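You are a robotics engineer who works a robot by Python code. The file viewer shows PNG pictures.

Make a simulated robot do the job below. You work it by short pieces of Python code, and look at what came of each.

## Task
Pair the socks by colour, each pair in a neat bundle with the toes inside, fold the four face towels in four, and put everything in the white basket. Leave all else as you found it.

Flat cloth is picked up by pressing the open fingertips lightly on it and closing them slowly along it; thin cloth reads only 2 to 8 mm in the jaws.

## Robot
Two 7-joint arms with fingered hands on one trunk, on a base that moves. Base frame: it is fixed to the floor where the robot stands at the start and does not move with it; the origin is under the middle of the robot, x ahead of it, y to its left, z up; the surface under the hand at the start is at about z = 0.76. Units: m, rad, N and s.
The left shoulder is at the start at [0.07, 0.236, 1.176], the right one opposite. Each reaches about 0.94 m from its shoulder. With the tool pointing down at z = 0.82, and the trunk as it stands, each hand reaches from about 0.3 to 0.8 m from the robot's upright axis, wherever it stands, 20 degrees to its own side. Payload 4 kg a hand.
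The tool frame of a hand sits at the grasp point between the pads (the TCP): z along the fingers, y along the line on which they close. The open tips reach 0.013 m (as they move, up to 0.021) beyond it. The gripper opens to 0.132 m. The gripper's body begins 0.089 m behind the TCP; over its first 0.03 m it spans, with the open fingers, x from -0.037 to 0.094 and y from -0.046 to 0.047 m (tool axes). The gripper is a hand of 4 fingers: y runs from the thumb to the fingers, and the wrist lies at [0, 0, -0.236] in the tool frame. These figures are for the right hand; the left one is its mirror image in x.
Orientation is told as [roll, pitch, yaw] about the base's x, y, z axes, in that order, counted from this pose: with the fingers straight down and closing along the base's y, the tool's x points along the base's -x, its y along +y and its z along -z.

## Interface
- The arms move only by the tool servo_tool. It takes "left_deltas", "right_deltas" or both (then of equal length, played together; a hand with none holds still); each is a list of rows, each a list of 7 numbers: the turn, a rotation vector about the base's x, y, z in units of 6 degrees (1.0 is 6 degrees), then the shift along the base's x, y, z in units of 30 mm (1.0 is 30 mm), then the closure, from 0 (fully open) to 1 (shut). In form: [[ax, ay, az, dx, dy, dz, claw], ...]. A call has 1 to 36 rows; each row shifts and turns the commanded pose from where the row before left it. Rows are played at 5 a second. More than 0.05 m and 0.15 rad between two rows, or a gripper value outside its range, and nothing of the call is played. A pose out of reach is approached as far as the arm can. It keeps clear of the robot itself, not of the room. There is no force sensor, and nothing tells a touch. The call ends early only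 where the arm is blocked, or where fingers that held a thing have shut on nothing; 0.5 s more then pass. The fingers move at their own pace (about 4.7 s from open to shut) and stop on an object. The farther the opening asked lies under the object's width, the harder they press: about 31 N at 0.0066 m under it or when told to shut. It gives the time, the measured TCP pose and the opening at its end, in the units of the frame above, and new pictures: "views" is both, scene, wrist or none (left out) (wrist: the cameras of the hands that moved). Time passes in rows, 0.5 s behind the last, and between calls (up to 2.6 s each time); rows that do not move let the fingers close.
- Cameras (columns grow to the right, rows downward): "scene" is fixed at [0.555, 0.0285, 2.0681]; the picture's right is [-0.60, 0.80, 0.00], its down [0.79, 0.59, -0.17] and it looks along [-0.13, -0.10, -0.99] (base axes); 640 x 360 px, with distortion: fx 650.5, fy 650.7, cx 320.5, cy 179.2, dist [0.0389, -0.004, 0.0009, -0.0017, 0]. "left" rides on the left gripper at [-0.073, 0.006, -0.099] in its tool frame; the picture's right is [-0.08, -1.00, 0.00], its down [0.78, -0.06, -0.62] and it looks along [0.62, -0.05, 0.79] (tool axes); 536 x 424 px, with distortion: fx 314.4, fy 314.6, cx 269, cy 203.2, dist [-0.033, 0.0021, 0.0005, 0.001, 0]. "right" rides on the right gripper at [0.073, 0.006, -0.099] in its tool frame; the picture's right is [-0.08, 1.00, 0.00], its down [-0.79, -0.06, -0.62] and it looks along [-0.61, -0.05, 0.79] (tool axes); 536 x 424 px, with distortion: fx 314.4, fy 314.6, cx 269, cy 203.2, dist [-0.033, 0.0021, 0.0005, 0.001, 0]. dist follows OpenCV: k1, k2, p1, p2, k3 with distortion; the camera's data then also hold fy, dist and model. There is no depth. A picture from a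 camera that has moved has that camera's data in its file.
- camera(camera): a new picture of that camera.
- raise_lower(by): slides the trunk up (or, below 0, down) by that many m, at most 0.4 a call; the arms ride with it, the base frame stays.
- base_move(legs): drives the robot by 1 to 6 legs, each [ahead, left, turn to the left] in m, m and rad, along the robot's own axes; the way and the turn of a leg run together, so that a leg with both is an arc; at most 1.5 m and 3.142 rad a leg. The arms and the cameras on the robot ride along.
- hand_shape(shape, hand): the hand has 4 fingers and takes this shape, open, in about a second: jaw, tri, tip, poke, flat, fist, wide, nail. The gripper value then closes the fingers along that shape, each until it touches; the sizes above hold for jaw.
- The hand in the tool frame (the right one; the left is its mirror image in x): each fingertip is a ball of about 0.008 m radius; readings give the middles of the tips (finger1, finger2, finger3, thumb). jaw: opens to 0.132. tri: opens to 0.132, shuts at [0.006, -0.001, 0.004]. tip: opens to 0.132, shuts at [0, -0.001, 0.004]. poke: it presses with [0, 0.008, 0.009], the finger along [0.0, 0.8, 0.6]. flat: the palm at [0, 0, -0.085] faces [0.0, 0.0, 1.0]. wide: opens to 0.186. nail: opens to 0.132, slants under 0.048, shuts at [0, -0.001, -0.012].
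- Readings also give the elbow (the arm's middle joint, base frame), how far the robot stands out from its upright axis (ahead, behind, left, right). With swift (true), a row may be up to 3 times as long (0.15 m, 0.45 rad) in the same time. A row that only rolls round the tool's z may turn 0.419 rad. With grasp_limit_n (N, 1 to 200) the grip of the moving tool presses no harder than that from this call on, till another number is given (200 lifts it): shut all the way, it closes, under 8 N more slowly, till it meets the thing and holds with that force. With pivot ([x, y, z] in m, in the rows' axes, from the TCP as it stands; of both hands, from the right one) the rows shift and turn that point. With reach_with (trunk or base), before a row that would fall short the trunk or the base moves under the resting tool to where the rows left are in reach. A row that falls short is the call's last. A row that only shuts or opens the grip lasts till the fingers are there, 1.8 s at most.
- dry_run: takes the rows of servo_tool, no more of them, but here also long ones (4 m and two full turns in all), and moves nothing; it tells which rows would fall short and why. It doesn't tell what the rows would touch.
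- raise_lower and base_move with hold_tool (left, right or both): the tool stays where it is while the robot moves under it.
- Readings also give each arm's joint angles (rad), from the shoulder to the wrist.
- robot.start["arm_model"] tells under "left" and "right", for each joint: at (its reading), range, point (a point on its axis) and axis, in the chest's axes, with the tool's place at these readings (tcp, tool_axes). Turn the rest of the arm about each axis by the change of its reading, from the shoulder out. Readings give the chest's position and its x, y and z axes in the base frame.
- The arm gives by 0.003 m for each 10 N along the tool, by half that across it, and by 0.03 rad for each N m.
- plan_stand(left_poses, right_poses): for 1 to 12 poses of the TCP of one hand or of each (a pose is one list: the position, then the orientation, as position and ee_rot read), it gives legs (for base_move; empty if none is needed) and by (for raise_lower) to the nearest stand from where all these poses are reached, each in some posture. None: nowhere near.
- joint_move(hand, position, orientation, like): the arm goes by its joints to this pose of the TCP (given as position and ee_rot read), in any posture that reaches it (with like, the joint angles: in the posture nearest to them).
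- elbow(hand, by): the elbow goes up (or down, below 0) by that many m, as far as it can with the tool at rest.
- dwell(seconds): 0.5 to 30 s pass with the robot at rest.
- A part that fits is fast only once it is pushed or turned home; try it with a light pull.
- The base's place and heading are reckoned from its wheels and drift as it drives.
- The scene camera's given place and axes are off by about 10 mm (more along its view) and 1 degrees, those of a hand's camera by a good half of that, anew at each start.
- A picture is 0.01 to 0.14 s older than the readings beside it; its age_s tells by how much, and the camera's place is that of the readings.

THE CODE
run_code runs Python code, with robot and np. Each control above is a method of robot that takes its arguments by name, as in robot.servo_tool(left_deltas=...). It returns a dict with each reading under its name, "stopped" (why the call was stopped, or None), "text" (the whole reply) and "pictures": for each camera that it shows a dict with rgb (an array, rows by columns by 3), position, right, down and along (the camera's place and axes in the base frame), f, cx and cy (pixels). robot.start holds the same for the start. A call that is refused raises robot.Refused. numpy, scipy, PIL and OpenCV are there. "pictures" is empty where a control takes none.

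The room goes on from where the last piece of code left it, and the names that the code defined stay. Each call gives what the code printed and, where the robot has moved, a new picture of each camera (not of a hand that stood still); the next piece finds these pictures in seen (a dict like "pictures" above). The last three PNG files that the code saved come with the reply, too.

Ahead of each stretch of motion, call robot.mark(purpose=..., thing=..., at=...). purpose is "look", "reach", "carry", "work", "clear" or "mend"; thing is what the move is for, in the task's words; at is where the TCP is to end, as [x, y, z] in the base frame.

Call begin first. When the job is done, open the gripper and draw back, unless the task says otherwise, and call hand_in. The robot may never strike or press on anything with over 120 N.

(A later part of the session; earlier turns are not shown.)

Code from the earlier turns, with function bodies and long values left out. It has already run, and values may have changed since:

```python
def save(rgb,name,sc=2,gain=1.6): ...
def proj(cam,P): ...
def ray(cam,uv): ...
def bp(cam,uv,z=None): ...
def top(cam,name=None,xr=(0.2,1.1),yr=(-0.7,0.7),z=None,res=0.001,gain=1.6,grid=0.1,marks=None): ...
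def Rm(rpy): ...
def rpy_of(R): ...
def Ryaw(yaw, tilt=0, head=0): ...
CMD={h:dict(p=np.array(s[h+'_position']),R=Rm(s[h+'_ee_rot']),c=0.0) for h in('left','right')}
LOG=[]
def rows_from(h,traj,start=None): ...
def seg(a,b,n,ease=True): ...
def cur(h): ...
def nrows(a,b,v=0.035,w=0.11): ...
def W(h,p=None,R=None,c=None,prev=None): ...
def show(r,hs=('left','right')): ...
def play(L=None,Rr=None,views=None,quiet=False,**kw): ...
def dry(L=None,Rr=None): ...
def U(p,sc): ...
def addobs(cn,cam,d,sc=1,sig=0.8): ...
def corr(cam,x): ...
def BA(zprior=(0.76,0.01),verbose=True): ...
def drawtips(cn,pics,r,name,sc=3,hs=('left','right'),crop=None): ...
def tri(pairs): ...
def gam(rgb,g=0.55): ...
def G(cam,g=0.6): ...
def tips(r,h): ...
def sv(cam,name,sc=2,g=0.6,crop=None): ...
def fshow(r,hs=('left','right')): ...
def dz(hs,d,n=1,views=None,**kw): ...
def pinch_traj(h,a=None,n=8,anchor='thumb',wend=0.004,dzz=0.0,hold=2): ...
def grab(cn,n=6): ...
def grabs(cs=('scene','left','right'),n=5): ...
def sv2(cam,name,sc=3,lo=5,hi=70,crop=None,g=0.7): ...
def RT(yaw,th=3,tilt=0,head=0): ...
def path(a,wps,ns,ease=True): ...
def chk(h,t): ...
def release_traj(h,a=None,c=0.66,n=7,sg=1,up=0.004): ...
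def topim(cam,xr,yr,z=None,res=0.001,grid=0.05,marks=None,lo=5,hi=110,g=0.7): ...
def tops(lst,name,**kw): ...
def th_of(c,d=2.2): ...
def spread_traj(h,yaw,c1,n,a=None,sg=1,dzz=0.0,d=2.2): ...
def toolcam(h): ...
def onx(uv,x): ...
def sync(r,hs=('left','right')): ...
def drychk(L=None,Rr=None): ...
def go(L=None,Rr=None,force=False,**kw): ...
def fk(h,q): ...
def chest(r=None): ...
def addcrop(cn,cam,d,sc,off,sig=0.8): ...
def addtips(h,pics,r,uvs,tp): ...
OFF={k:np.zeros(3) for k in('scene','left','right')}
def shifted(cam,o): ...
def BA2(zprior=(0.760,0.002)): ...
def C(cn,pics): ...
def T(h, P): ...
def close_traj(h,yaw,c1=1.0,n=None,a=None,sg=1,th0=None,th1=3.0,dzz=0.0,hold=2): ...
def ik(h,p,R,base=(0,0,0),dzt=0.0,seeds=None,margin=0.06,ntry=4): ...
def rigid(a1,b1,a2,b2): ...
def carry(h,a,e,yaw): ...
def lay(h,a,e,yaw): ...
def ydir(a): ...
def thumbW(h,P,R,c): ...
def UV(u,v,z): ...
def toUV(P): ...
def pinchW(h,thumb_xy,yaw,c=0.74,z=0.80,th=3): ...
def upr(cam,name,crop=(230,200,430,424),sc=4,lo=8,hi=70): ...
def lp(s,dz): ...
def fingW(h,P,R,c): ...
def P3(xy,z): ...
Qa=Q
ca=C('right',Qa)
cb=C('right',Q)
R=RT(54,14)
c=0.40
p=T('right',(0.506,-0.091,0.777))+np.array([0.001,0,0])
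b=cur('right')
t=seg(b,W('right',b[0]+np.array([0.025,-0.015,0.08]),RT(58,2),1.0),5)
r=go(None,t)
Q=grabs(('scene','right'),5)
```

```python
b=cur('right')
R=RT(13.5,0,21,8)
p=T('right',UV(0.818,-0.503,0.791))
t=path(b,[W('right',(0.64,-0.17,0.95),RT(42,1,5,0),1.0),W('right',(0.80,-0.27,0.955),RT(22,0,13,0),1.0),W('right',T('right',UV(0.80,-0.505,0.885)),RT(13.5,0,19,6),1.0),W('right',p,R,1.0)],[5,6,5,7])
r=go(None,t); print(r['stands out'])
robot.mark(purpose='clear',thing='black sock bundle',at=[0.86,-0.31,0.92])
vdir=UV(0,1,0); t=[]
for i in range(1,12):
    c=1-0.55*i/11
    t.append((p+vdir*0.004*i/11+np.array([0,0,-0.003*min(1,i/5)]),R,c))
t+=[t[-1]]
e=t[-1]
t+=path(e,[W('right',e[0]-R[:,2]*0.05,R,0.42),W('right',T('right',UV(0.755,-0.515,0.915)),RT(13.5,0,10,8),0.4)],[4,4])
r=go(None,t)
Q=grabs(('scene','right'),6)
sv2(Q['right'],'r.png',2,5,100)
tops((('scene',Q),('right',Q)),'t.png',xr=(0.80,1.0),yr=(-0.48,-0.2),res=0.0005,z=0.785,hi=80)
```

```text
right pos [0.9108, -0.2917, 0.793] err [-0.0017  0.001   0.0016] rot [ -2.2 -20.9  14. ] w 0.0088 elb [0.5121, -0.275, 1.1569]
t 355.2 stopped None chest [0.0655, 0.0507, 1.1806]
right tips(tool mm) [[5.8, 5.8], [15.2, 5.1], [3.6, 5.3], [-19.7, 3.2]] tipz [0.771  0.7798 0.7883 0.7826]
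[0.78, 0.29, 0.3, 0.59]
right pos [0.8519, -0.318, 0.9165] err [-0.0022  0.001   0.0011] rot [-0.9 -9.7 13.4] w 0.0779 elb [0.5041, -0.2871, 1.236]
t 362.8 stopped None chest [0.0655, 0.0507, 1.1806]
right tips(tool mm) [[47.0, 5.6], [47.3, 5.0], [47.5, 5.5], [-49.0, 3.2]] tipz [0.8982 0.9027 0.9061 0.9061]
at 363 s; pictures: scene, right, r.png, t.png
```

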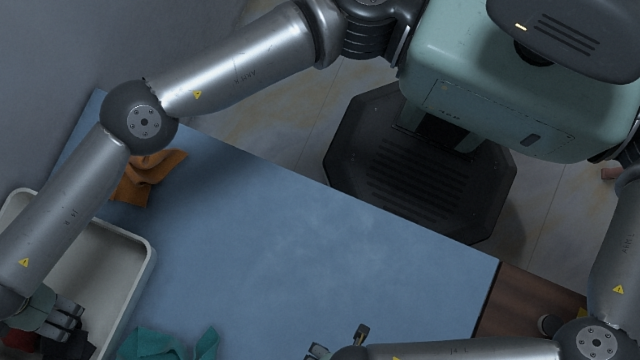

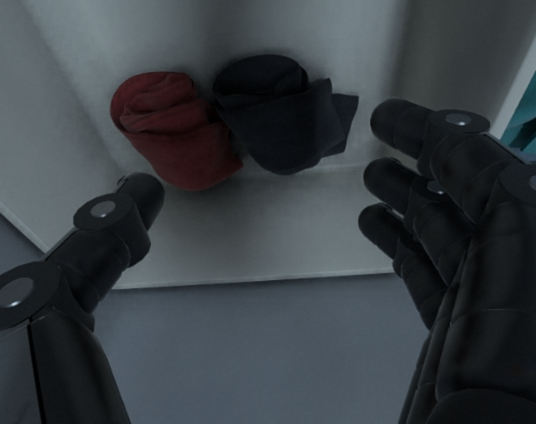

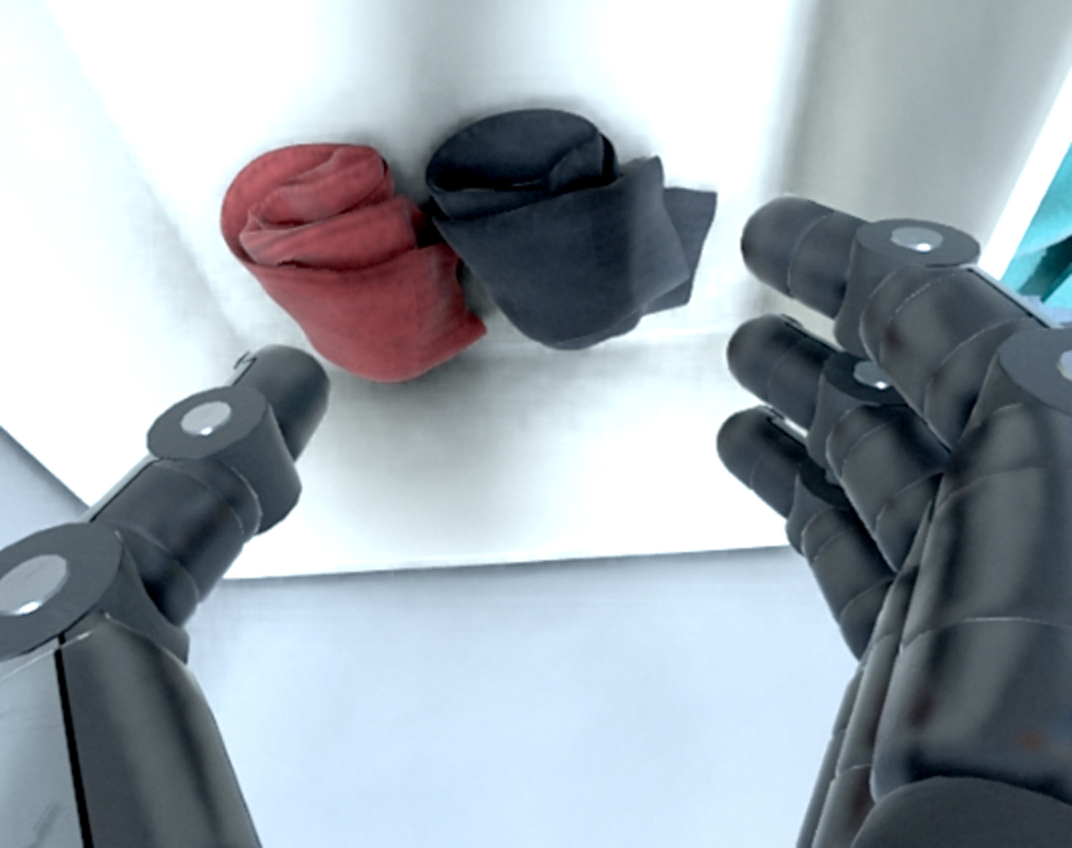

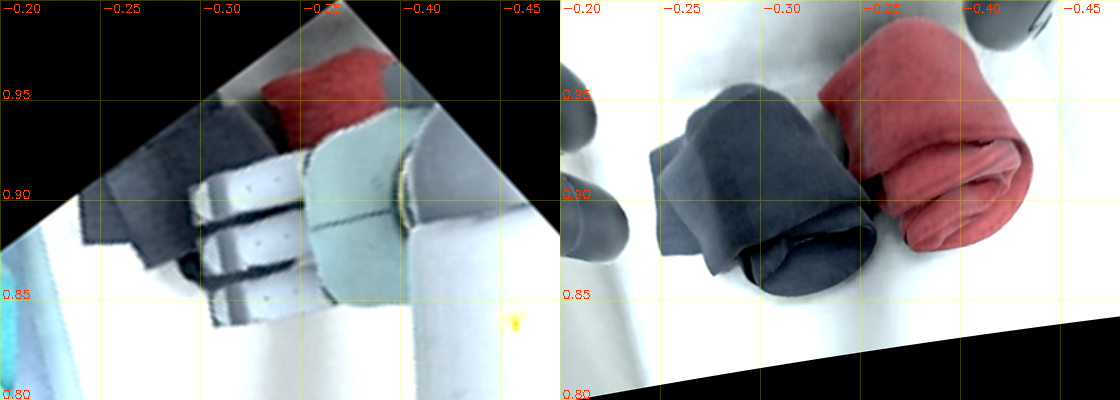

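```python
robot.mark(purpose='reach',thing='corner of the pink towel',at=[0.675,0.205,0.80])
a=cur('left'); b=cur('right')
L=seg(a,W('left',(0.52,0.30,0.89),RT(205,2),0.35),8)
t=path(b,[W('right',(0.78,-0.20,0.94),RT(-5,0,4,8),0.5),W('right',(0.66,0.05,0.90),RT(-45,2),0.65)],[5,9])
r=go(L,t); print(r['right_joint angles'])
Q=grabs(('scene','left','right'),5)
sv2(Q['right'],'r.png',2,5,130); sv2(Q['left'],'l.png',2,5,130)
tops((('left',Q),('right',Q)),'t.png',xr=(0.58,0.92),yr=(-0.05,0.40),res=0.0007,z=0.765,hi=130)
```

```text
left pos [0.5198, 0.2992, 0.8911] err [-0.0002 -0.0008  0.0011] rot [ 2.00e+00 -1.00e-01 -1.55e+02] w 0.084 elb [0.325, 0.509, 1.2931]
right pos [0.6591, 0.0513, 0.9008] err [-0.0009  0.0013  0.0008] rot [  1.8   0.3 -45.1] w 0.0466 elb [0.515, -0.205, 1.2781]
t 366.6 stopped None chest [0.0647, 0.0527, 1.1796]
left tips(tool mm) [[49.1, 4.9], [50.5, 4.7], [50.8, 4.6], [-51.8, 2.6]] tipz [0.88   0.8802 0.8802 0.8787]
right tips(tool mm) [[32.1, 4.7], [30.7, 5.4], [30.9, 4.9], [-32.1, 3.0]] tipz [0.8892 0.8884 0.8887 0.8888]
[1.916, 0.438, -2.0, 1.574, -1.258, 0.293, 2.15]
at 367 s; pictures: scene, right, left, r.png, l.png, t.png
```

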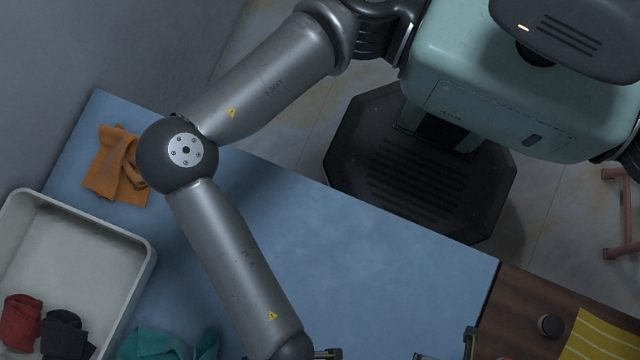

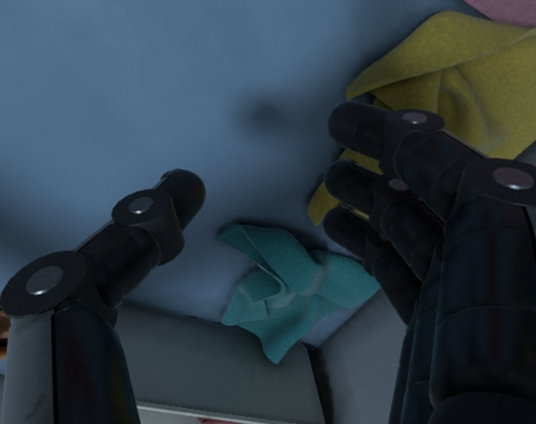

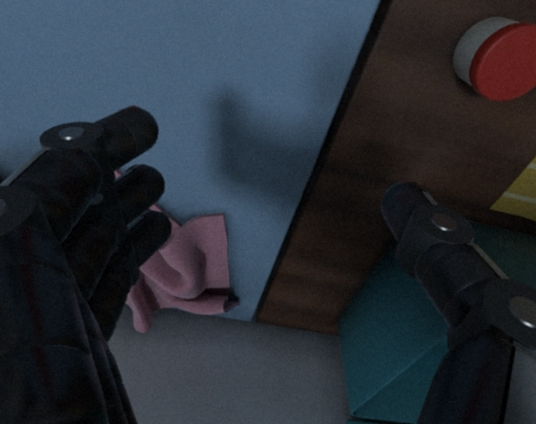

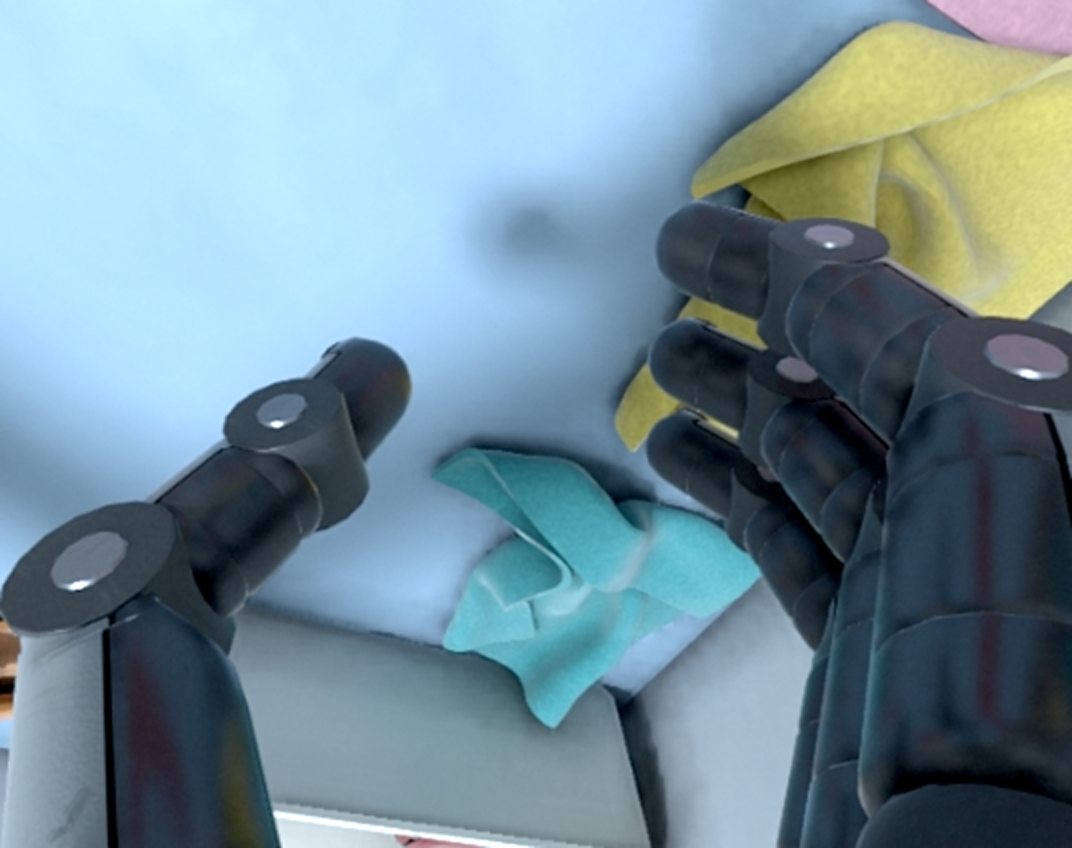

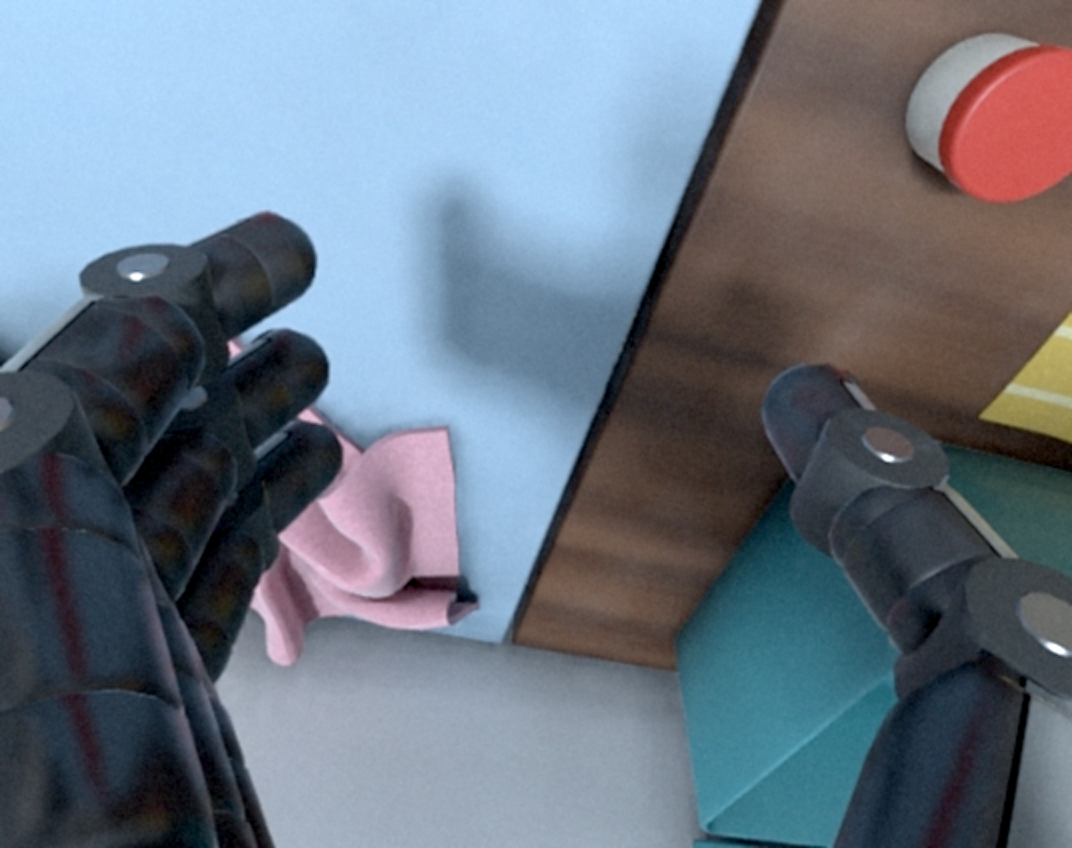

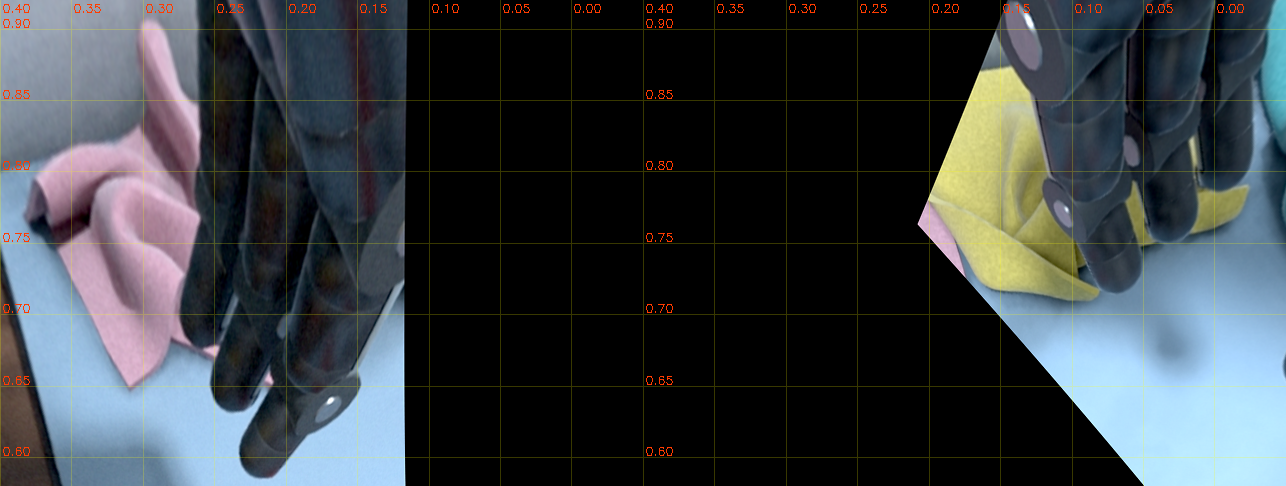

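```python
b=cur('right')
t=path(b,[W('right',(0.66,0.17,0.86),RT(-60,3),0.72),pinchW('right',(0.657,0.196),-66,0.76,0.803,3)],[5,4])
r=go(None,t); print(r['right_joint angles'])
Q=grabs(('right',),5)
sv2(Q['right'],'r.png',2,5,130)
tops((('right',Q),),'t.png',xr=(0.60,0.78),yr=(0.10,0.30),res=0.0004,z=0.764,hi=130,marks=tips(r,'right')+OFF['right'])
```

```text
right pos [0.678, 0.2128, 0.8038] err [-0.0023  0.0018  0.0008] rot [  2.9   0.2 -66. ] w 0.032 elb [0.5061, -0.027, 1.192]
t 369.0 stopped None chest [0.0647, 0.0536, 1.1798]
right tips(tool mm) [[23.7, 4.2], [23.3, 5.6], [23.8, 5.1], [-25.0, 2.9]] tipz [0.7929 0.7914 0.7918 0.7916]
[1.646, -0.073, -2.019, 0.929, -1.203, 0.29, 2.442]
at 369 s; pictures: scene, right, r.png, t.png
```

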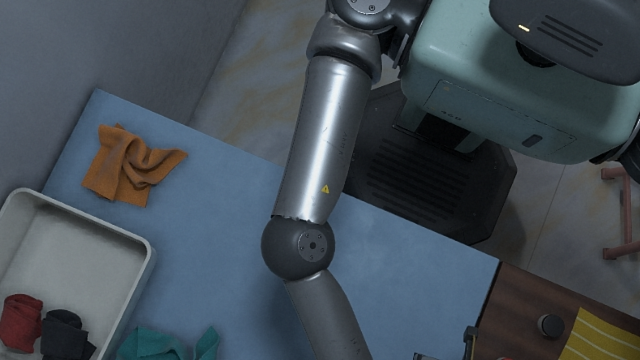

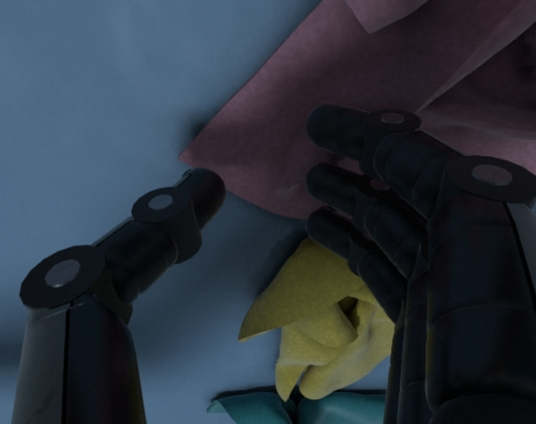

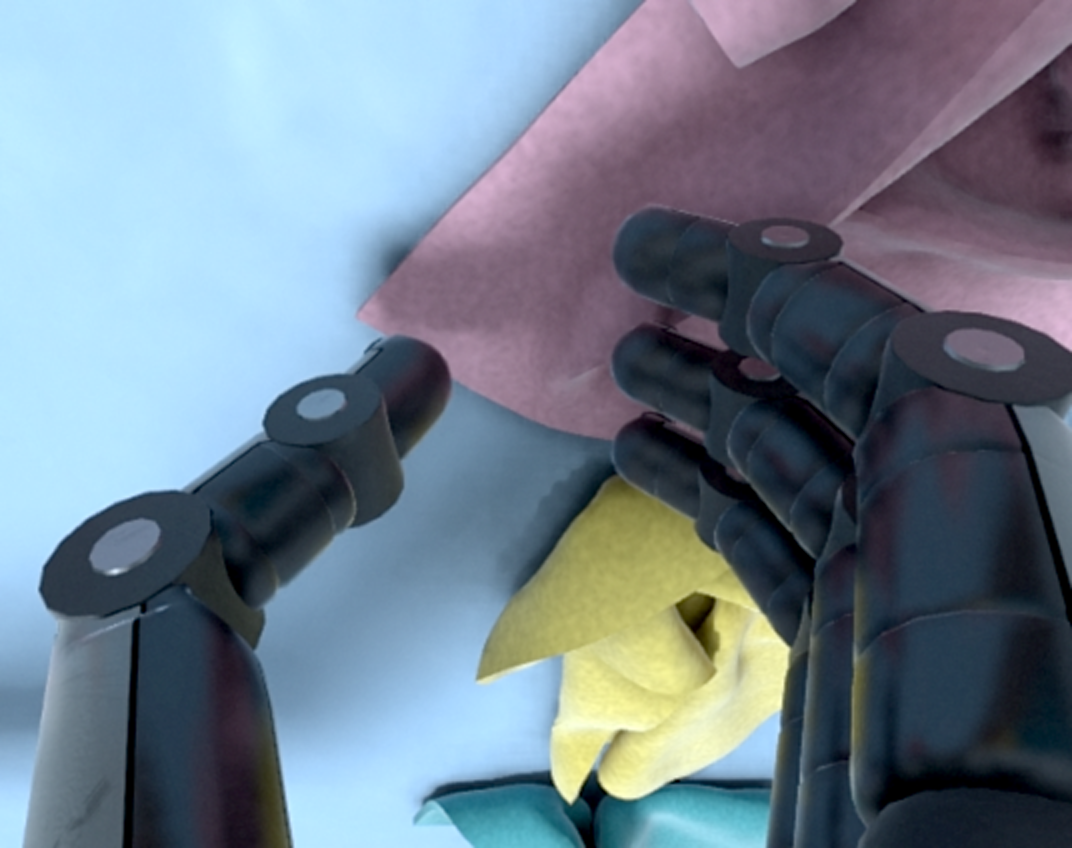

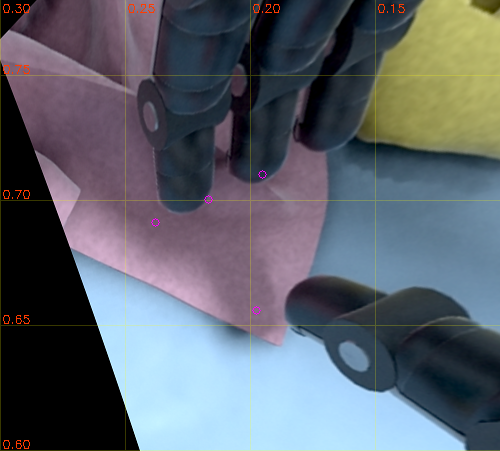

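```python
b=cur('right'); p=b[0]+np.array([0.004,-0.002,0]); p[2]=0.7725
t=seg(b,W('right',p,RT(-67,3),0.76),4); t+=[t[-1]]
r=go(None,t,grasp_limit_n=12)
t=close_traj('right',-67,n=7,sg=-0.6,th1=5,dzz=-0.001)
r=go(None,t)
robot.mark(purpose='work',thing='spread the pink towel',at=[0.60,0.09,0.83])
b=cur('right')
t=path(b,[W('right',b[0]+np.array([-0.01,-0.012,0.035]),RT(-62,4),1.0),W('right',T('right',(0.61,0.10,0.825)),RT(-38,4),1.0)],[3,7])
r=go(None,t)
Q=grabs(('scene','right','left'),5)
sv2(Q['right'],'r.png',2,5,130); sv2(Q['left'],'l.png',2,5,130)
```

```text
right pos [0.6832, 0.2117, 0.7772] err [-0.0011  0.0027  0.0047] rot [  2.9   0.1 -67. ] w 0.0326 elb [0.502, -0.0179, 1.1721]
t 370.4 stopped None chest [0.0633, 0.0535, 1.18]
right tips(tool mm) [[23.7, 4.2], [22.7, 4.8], [23.8, 5.1], [-26.3, 3.2]] tipz [0.7662 0.7655 0.7652 0.7647]
right pos [0.6914, 0.2148, 0.7755] err [-0.0002  0.0027  0.004 ] rot [  5.    0.2 -67.1] w 0.0088 elb [0.5039, -0.022, 1.1718]
t 372.7 stopped None chest [0.0638, 0.0537, 1.1799]
right tips(tool mm) [[7.8, 2.4], [10.1, 3.8], [7.2, 3.1], [-5.0, -0.4]] tipz [0.7659 0.7646 0.765  0.7675]
STOPPED stopped in row 6 (right hand): the held thing left the tool; the commanded pose is now the measured one
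t: 374.1
left_position: [0.5192, 0.2993, 0.8912]
left_ee_rot: [0.035, -0.002, -2.705]
left_gripper_width: 0.084
left_shape: jaw
left_fingertips: [[-0.023, 0.0491, 0.0049], [0.0001, 0.0505, 0.0047], [0.0239, 0.0508, 0.0046], [0.0002, -0.0518, 0.0026]]
left_joint angles: [1.976, 0.511, -2.044, 1.892, -1.173, 0.25, 1.548]
left_elbow: [0.3258, 0.5091, 1.2942]
right_position: [0.6625, 0.1777, 0.8169]
right_ee_rot: [0.072, 0.0, -0.962]
right_gripper_width: 0.0
right_shape: jaw
right_fingertips: [[0.0224, 0.0043, 0.0053], [0.0004, 0.0083, 0.0062], [-0.0228, 0.0029, 0.0047], [-0.0001, -0.0055, 0.0037]]
right_joint angles: [1.707, 0.093, -2.005, 1.227, -1.162, 0.213, 2.367]
right_elbow: [0.522, -0.0821, 1.2169]
right joints allow a turn about the tool's z of: [0.698, -5.76]
trunk travel left (down, up): [-0.662, 0.278]
robot x, y, heading: [0.0616, 0.0544, 0.239]
stands out: [0.67, 0.29, 0.46, 0.32]
chest position: [0.0645, 0.053, 1.1822]
chest axes: [[0.9716, 0.2366, -0.0039], [-0.2366, 0.9716, 0.0001], [0.0038, 0.0009, 1.0]]
stopped in row 6 (right hand): the held thing left the tool; the commanded pose is now the measured one
right pos [0.6625, 0.1777, 0.8169] err [-0.001   0.0003  0.0024] rot [  4.1   0.  -55.1] w 0.0 elb [0.522, -0.0821, 1.2169]
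t 374.1 stopped stopped in row 6 (right hand): the held thing left the tool; the commanded pose is now the measured one chest [0.0645, 0.053, 1.1822]
right tips(tool mm) [[4.3, 5.3], [8.3, 6.2], [2.9, 4.7], [-5.5, 3.7]] tipz [0.8039 0.8033 0.8044 0.8048]
at 374 s; pictures: scene, right, r.png, l.png
```

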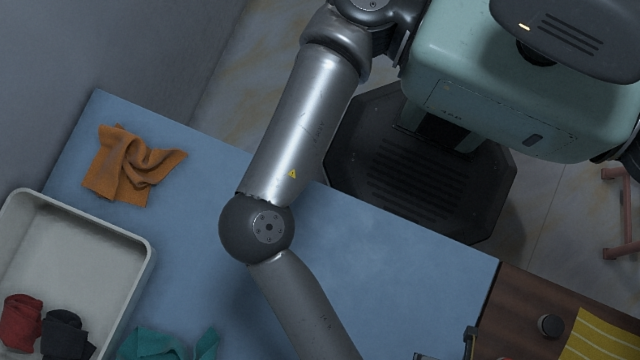

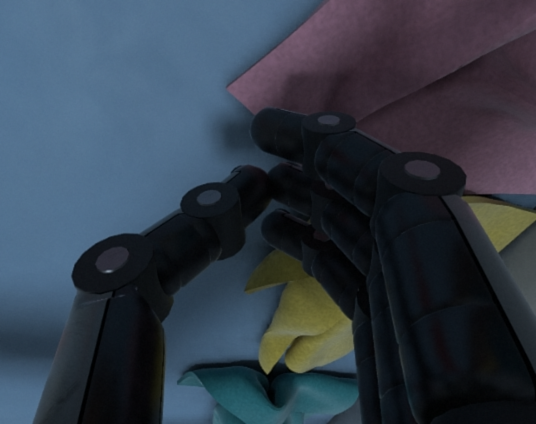

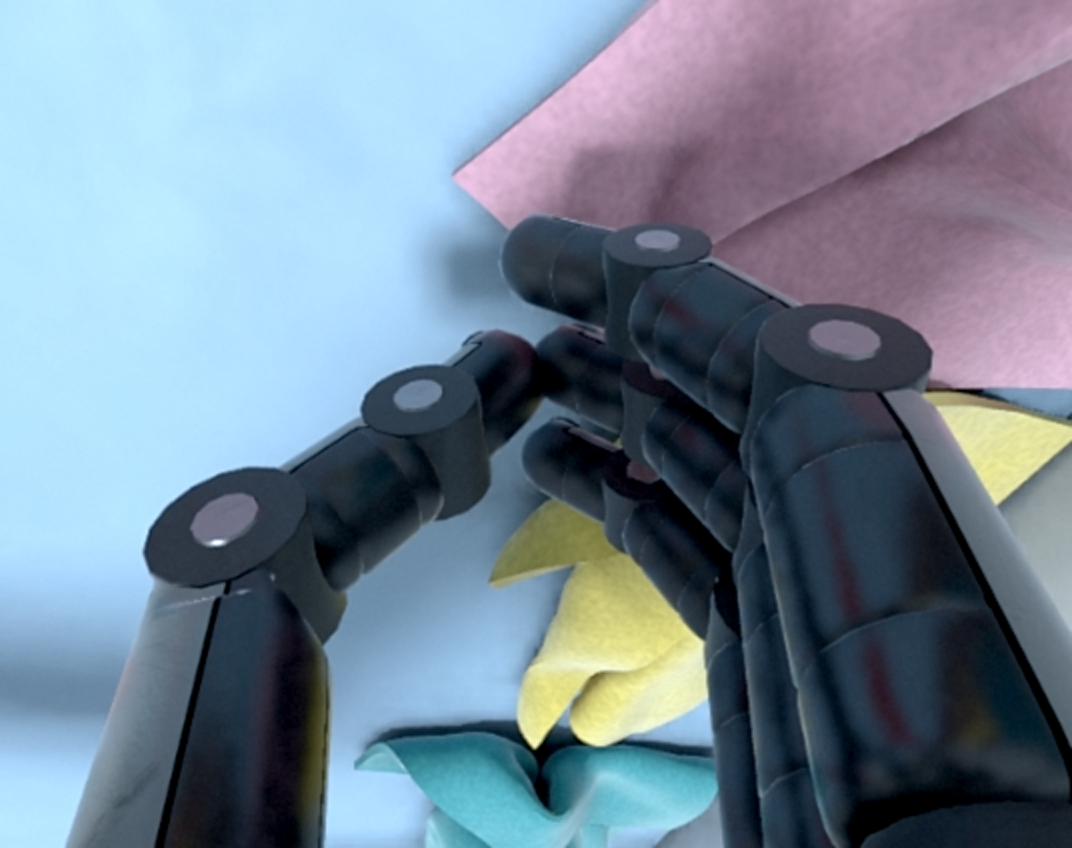

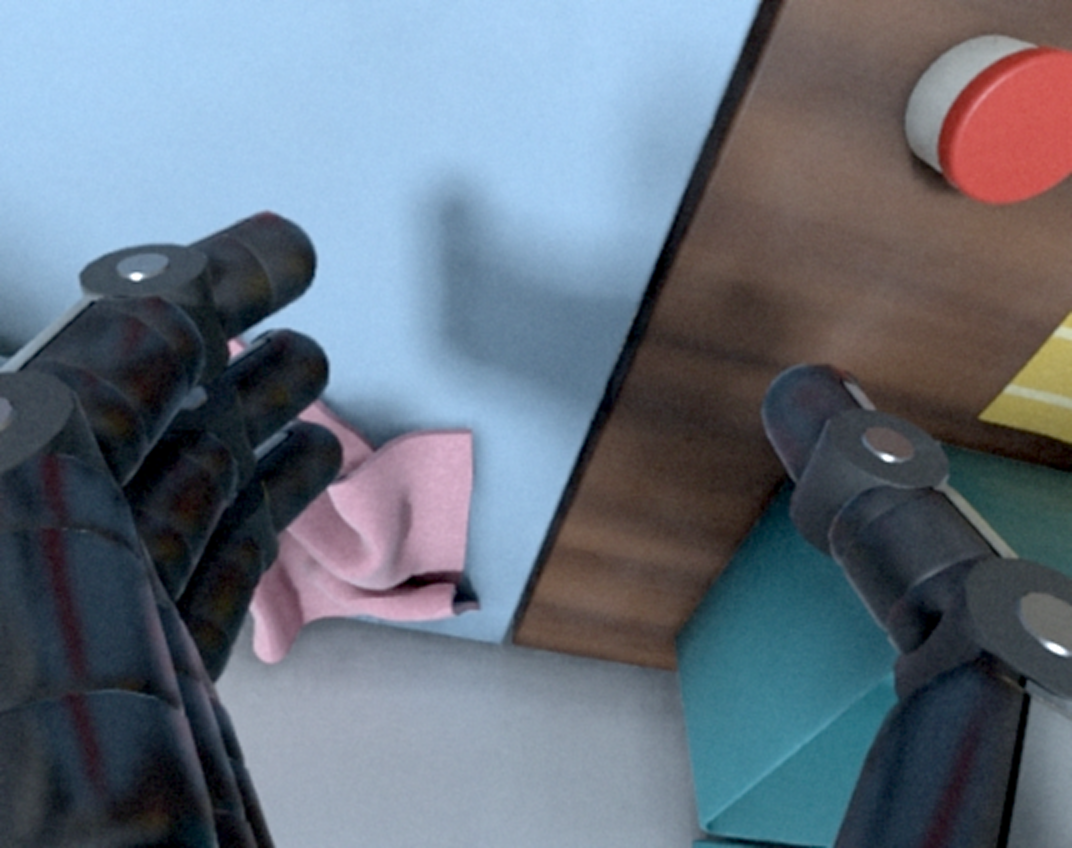

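```python
cr=C('right',Q); print(bp(cr,np.array([(453,176),(660,0),(505,228),(720,243),(1072,60)])/2,0.765))
tops((('right',Q),('left',Q)),'t.png',xr=(0.60,0.86),yr=(0.12,0.38),res=0.0005,z=0.765,hi=130)
for x in LOG[-3:]: print(x['t'],x['right_fingertips'],x['right_gripper_width'])
```

```text
[[0.63859822 0.1852211  0.765     ]
 [0.65982624 0.23858849 0.765     ]
 [0.65544178 0.17995403 0.765     ]
 [0.70632354 0.20331647 0.765     ]
 [0.75089115 0.27975973 0.765     ]]
370.4 [[0.0232, 0.0237, 0.0042], [-0.0005, 0.0227, 0.0048], [-0.0235, 0.0238, 0.0051], [-0.0001, -0.0263, 0.0032]] 0.0326
372.7 [[0.023, 0.0078, 0.0024], [0.0001, 0.0101, 0.0038], [-0.0235, 0.0072, 0.0031], [-0.0003, -0.005, -0.0004]] 0.0088
374.1 [[0.0224, 0.0043, 0.0053], [0.0004, 0.0083, 0.0062], [-0.0228, 0.0029, 0.0047], [-0.0001, -0.0055, 0.0037]] 0.0
at 374 s; pictures: t.png
```

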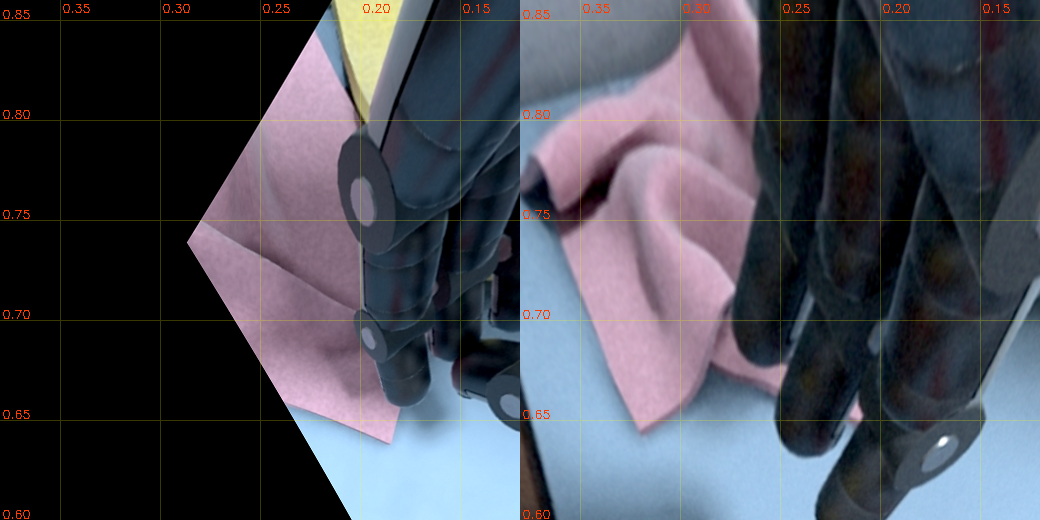

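```python
robot.mark(purpose='mend',thing='corner of the pink towel',at=[0.70,0.225,0.773])
b=cur('right'); b=(b[0],b[1],1.0); CMD['right']['c']=1.0
w=pinchW('right',(0.663,0.196),-60,0.58,0.7725,3.2)
t=seg(b,W('right',w[0]+np.array([0,0,0.035]),w[1],0.58),9)
t+=seg(t[-1],w,4); t+=[t[-1]]
r=go(None,t,grasp_limit_n=12)
t=close_traj('right',-60,c1=0.82,n=7,sg=0,th1=4.5,dzz=0,hold=0)
r=go(None,t)
Q=grabs(('right',),3); sv2(Q['right'],'r0.png',2,5,90)
t=close_traj('right',-60,c1=1.0,n=5,sg=0,th1=5,dzz=0)
r=go(None,t)
Q=grabs(('right',),3); sv2(Q['right'],'r.png',2,5,90)
```

```text
right pos [0.6957, 0.221, 0.7779] err [0.0003 0.0017 0.0054] rot [  3.4   0.1 -59.9] w 0.0547 elb [0.4932, 0.0, 1.1691]
t 377.1 stopped None chest [0.0635, 0.0535, 1.1824]
right tips(tool mm) [[35.3, 5.0], [36.2, 4.9], [35.4, 5.6], [-37.2, 4.5]] tipz [0.767  0.7671 0.7664 0.7632]
right pos [0.6964, 0.2221, 0.7765] err [0.001  0.0028 0.004 ] rot [  4.7   0.1 -60. ] w 0.0204 elb [0.497, -0.0091, 1.1709]
t 378.9 stopped None chest [0.0644, 0.0541, 1.1822]
right tips(tool mm) [[16.1, 3.8], [15.5, 3.4], [15.3, 2.9], [-12.3, -0.6]] tipz [0.7661 0.7664 0.7668 0.7681]
right pos [0.6959, 0.2218, 0.7776] err [0.0005 0.0025 0.0051] rot [  5.3   0.  -60.2] w 0.0099 elb [0.5001, -0.013, 1.173]
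t 380.8 stopped None chest [0.0642, 0.0541, 1.1822]
right tips(tool mm) [[10.6, 4.3], [12.9, 5.7], [7.4, 3.3], [-8.8, 1.1]] tipz [0.7663 0.7651 0.767  0.7677]
at 381 s; pictures: scene, right, r0.png, r.png
```

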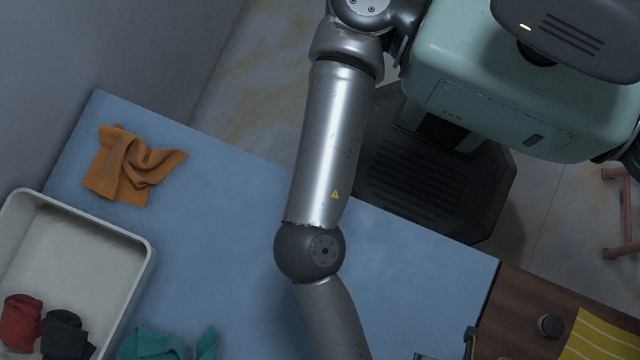

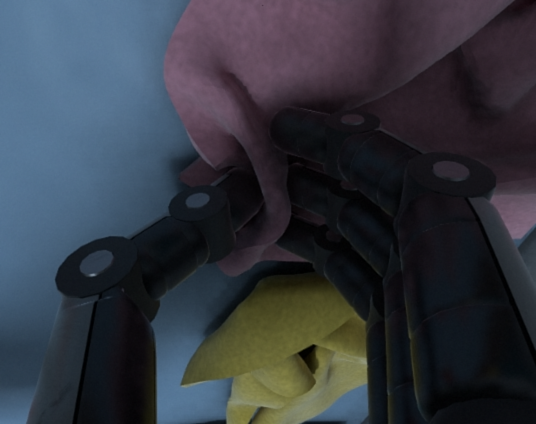

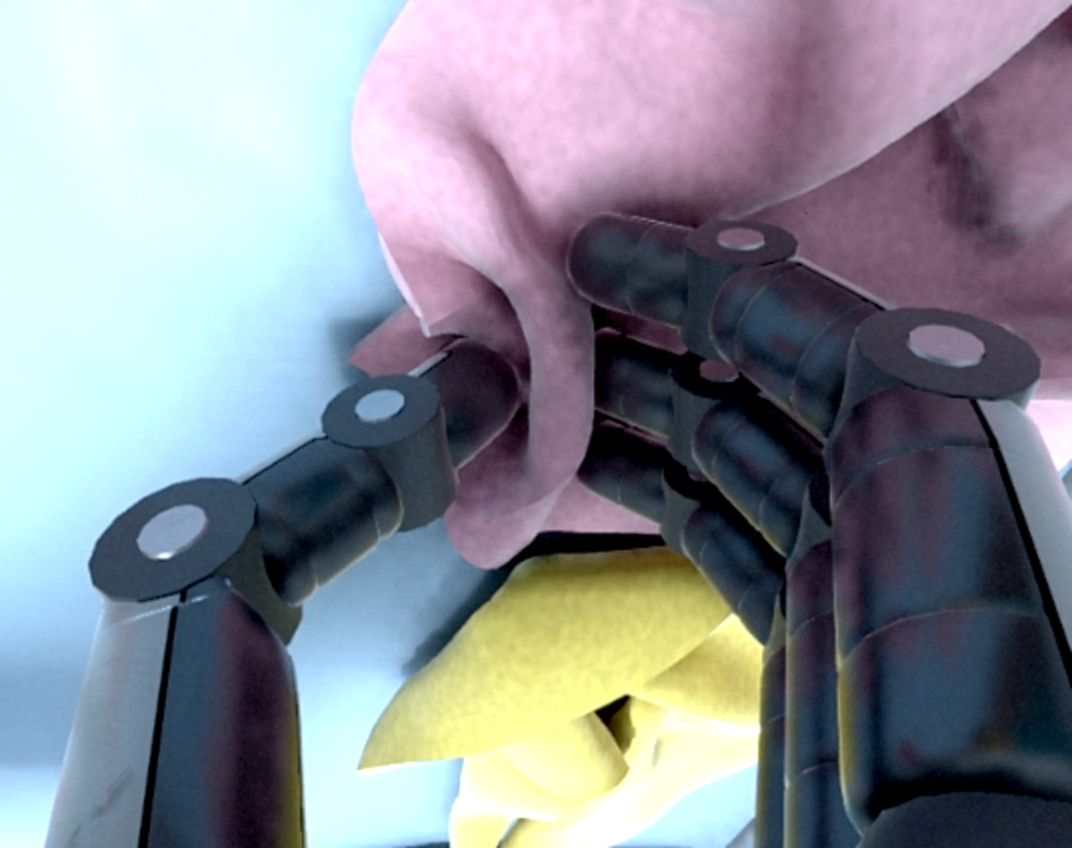

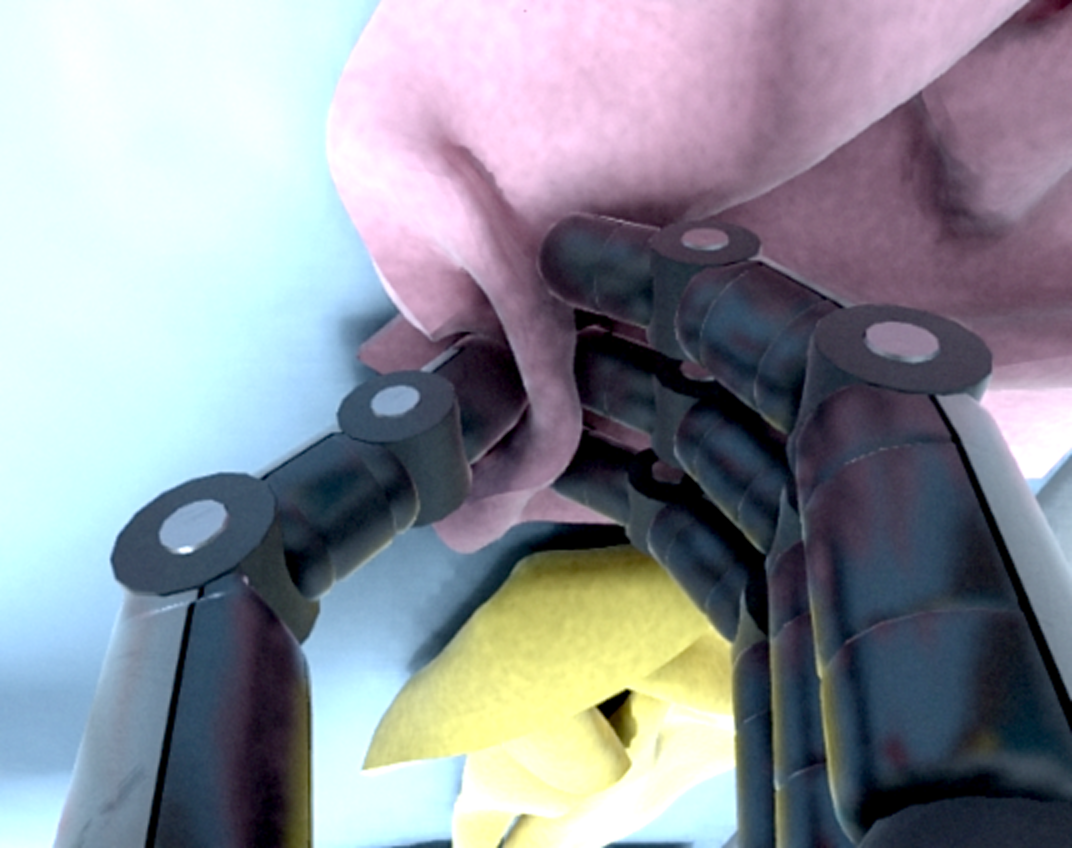

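```python
robot.mark(purpose='work',thing='spread the pink towel',at=[0.61,0.10,0.825])
b=cur('right')
t=path(b,[W('right',b[0]+np.array([-0.01,-0.012,0.035]),RT(-56,4),1.0),W('right',T('right',(0.625,0.10,0.825)),RT(-35,4),1.0)],[3,7])
r=go(None,t)
Q=grabs(('scene','right','left'),5)
sv2(Q['right'],'r.png',2,5,130); sv2(Q['left'],'l.png',2,5,130)
tops((('left',Q),),'t.png',xr=(0.54,0.90),yr=(0.08,0.40),res=0.0005,z=0.765,hi=130)
```

```text
right pos [0.6242, 0.1063, 0.8283] err [-0.0005  0.0008  0.0029] rot [  3.7   0.1 -35.1] w 0.0051 elb [0.527, -0.168, 1.2361]
t 383.4 stopped None chest [0.0646, 0.0531, 1.1747]
right tips(tool mm) [[5.5, 2.4], [13.3, 6.4], [4.7, 3.4], [-7.3, 1.6]] tipz [0.8183 0.8148 0.8172 0.8182]
at 383 s; pictures: scene, right, r.png, l.png, t.png
```

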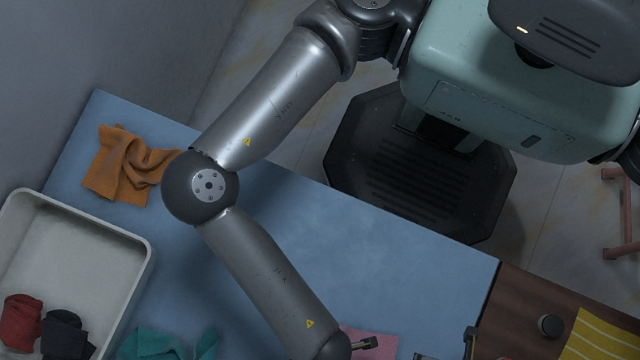

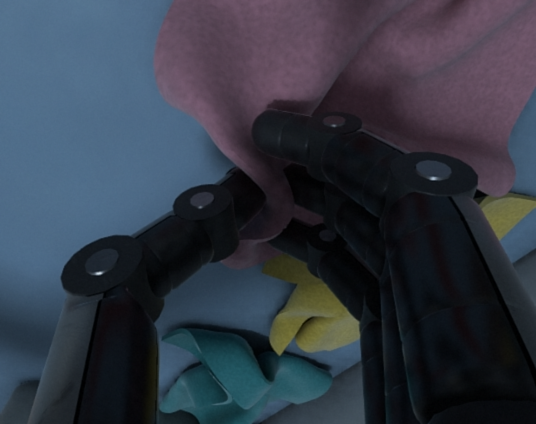

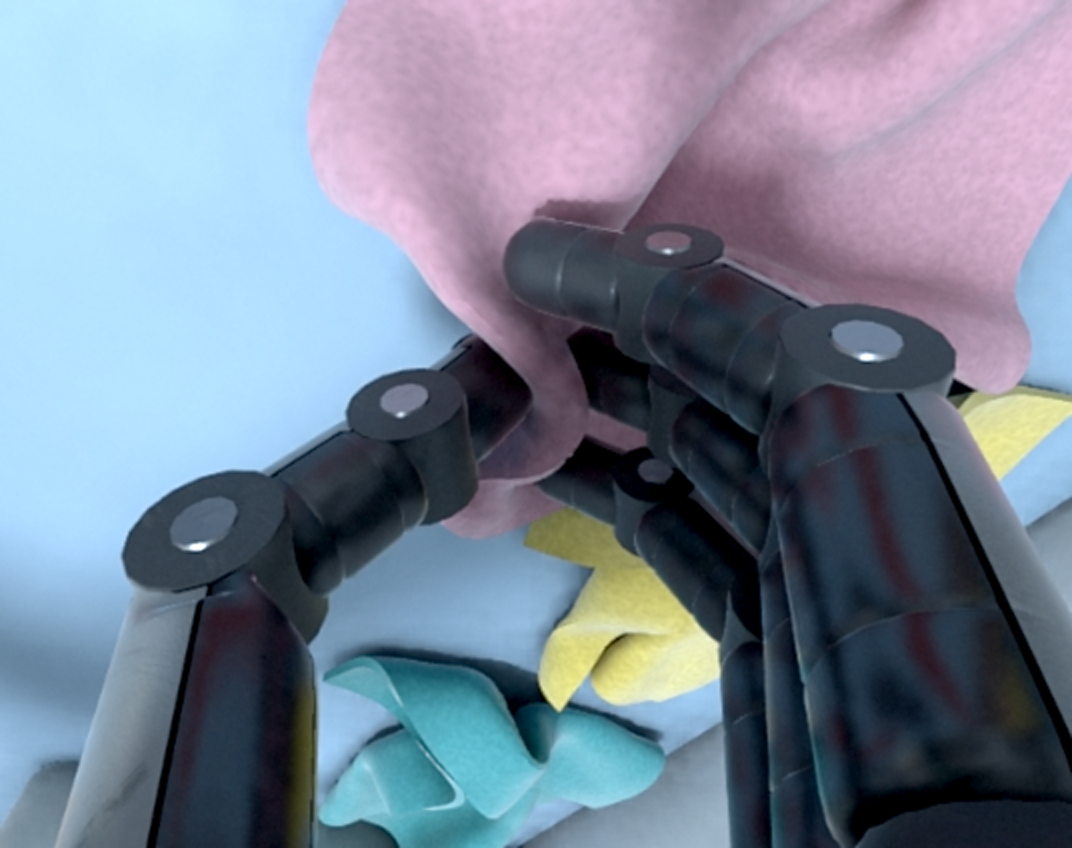

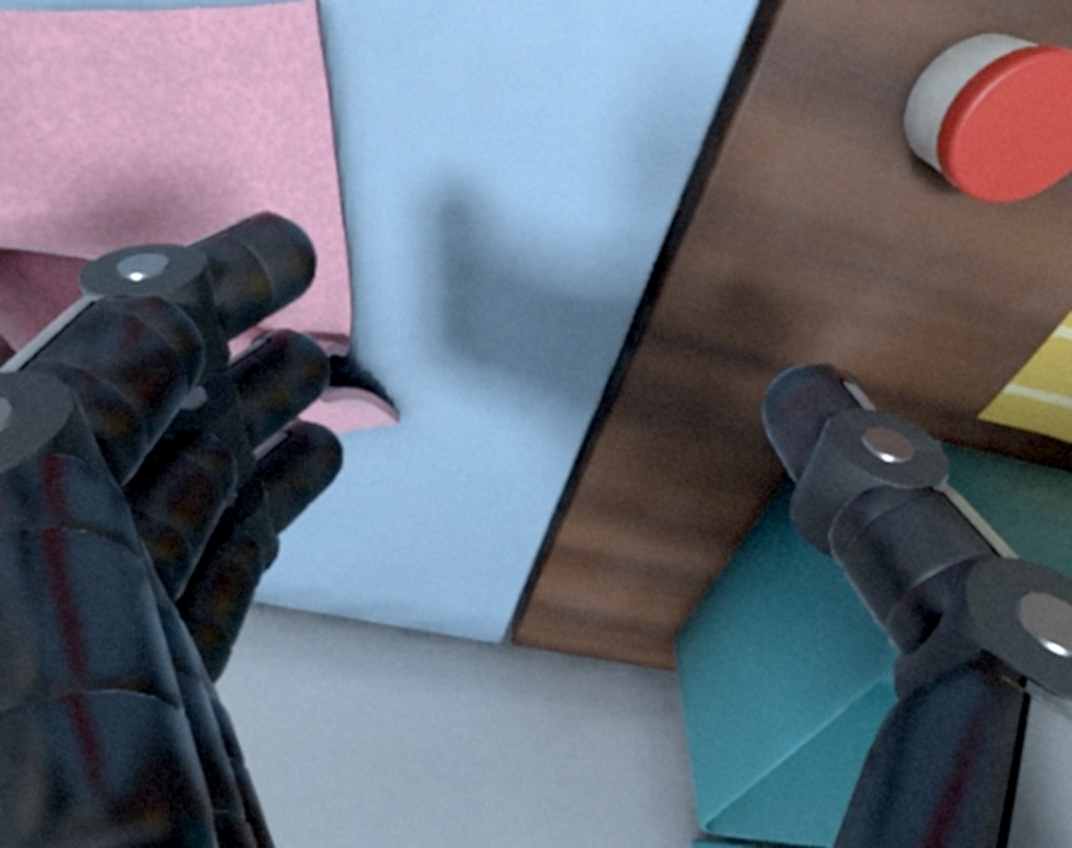

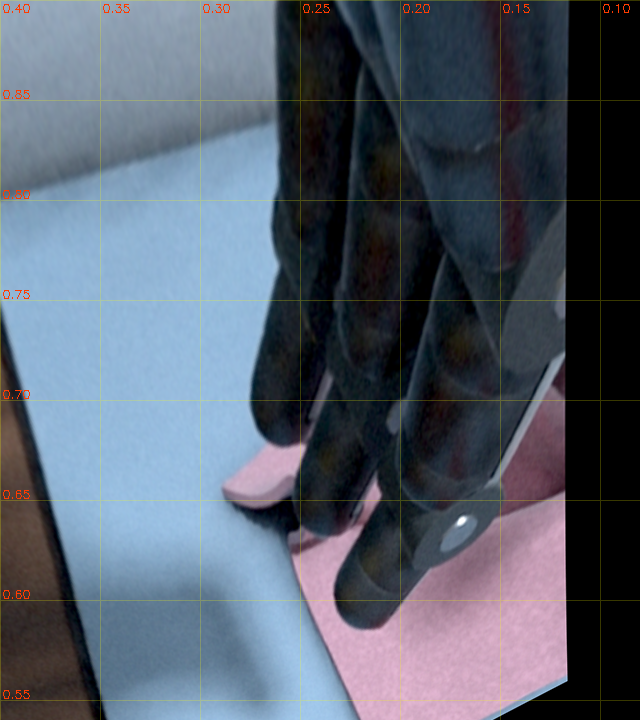

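```python
b=cur('right')
t=seg(b,W('right',T('right',(0.495,-0.105,0.815)),RT(-32,32),1.0),12)
a=cur('left')
L=[a]*4+seg(a,W('left',(0.46,0.20,0.88),RT(232,3),0.55),8)
r=go(L,t); print(r['stands out'])
Q=grabs(('scene','right','left'),5)
sv2(Q['right'],'r.png',2,5,130); sv2(Q['scene'],'s.png',4,5,130,crop=(200,170,460,360))
tops((('scene',Q),('right',Q)),'t.png',xr=(0.38,0.76),yr=(-0.18,0.20),res=0.0006,z=0.765,hi=130)
```

```text
left pos [0.4599, 0.1986, 0.8811] err [-0.0001 -0.0014  0.0011] rot [ 2.90e+00  1.00e-01 -1.28e+02] w 0.0578 elb [0.3589, 0.466, 1.279]
right pos [0.4942, -0.0997, 0.8177] err [-0.0005 -0.0002  0.0023] rot [ 31.8  -0.1 -32.1] w 0.0031 elb [0.2961, -0.49, 1.164]
t 386.4 stopped None chest [0.0635, 0.0515, 1.1766]
left tips(tool mm) [[37.1, 5.0], [36.5, 4.6], [37.2, 5.6], [-37.9, 3.4]] tipz [0.87   0.8704 0.8695 0.8678]
right tips(tool mm) [[4.3, 2.6], [14.1, 7.0], [4.7, 3.4], [-7.8, -0.1]] tipz [0.8097 0.8112 0.8093 0.8057]
[0.49, 0.29, 0.4, 0.65]
at 386 s; pictures: scene, right, left, r.png, s.png, t.png
```

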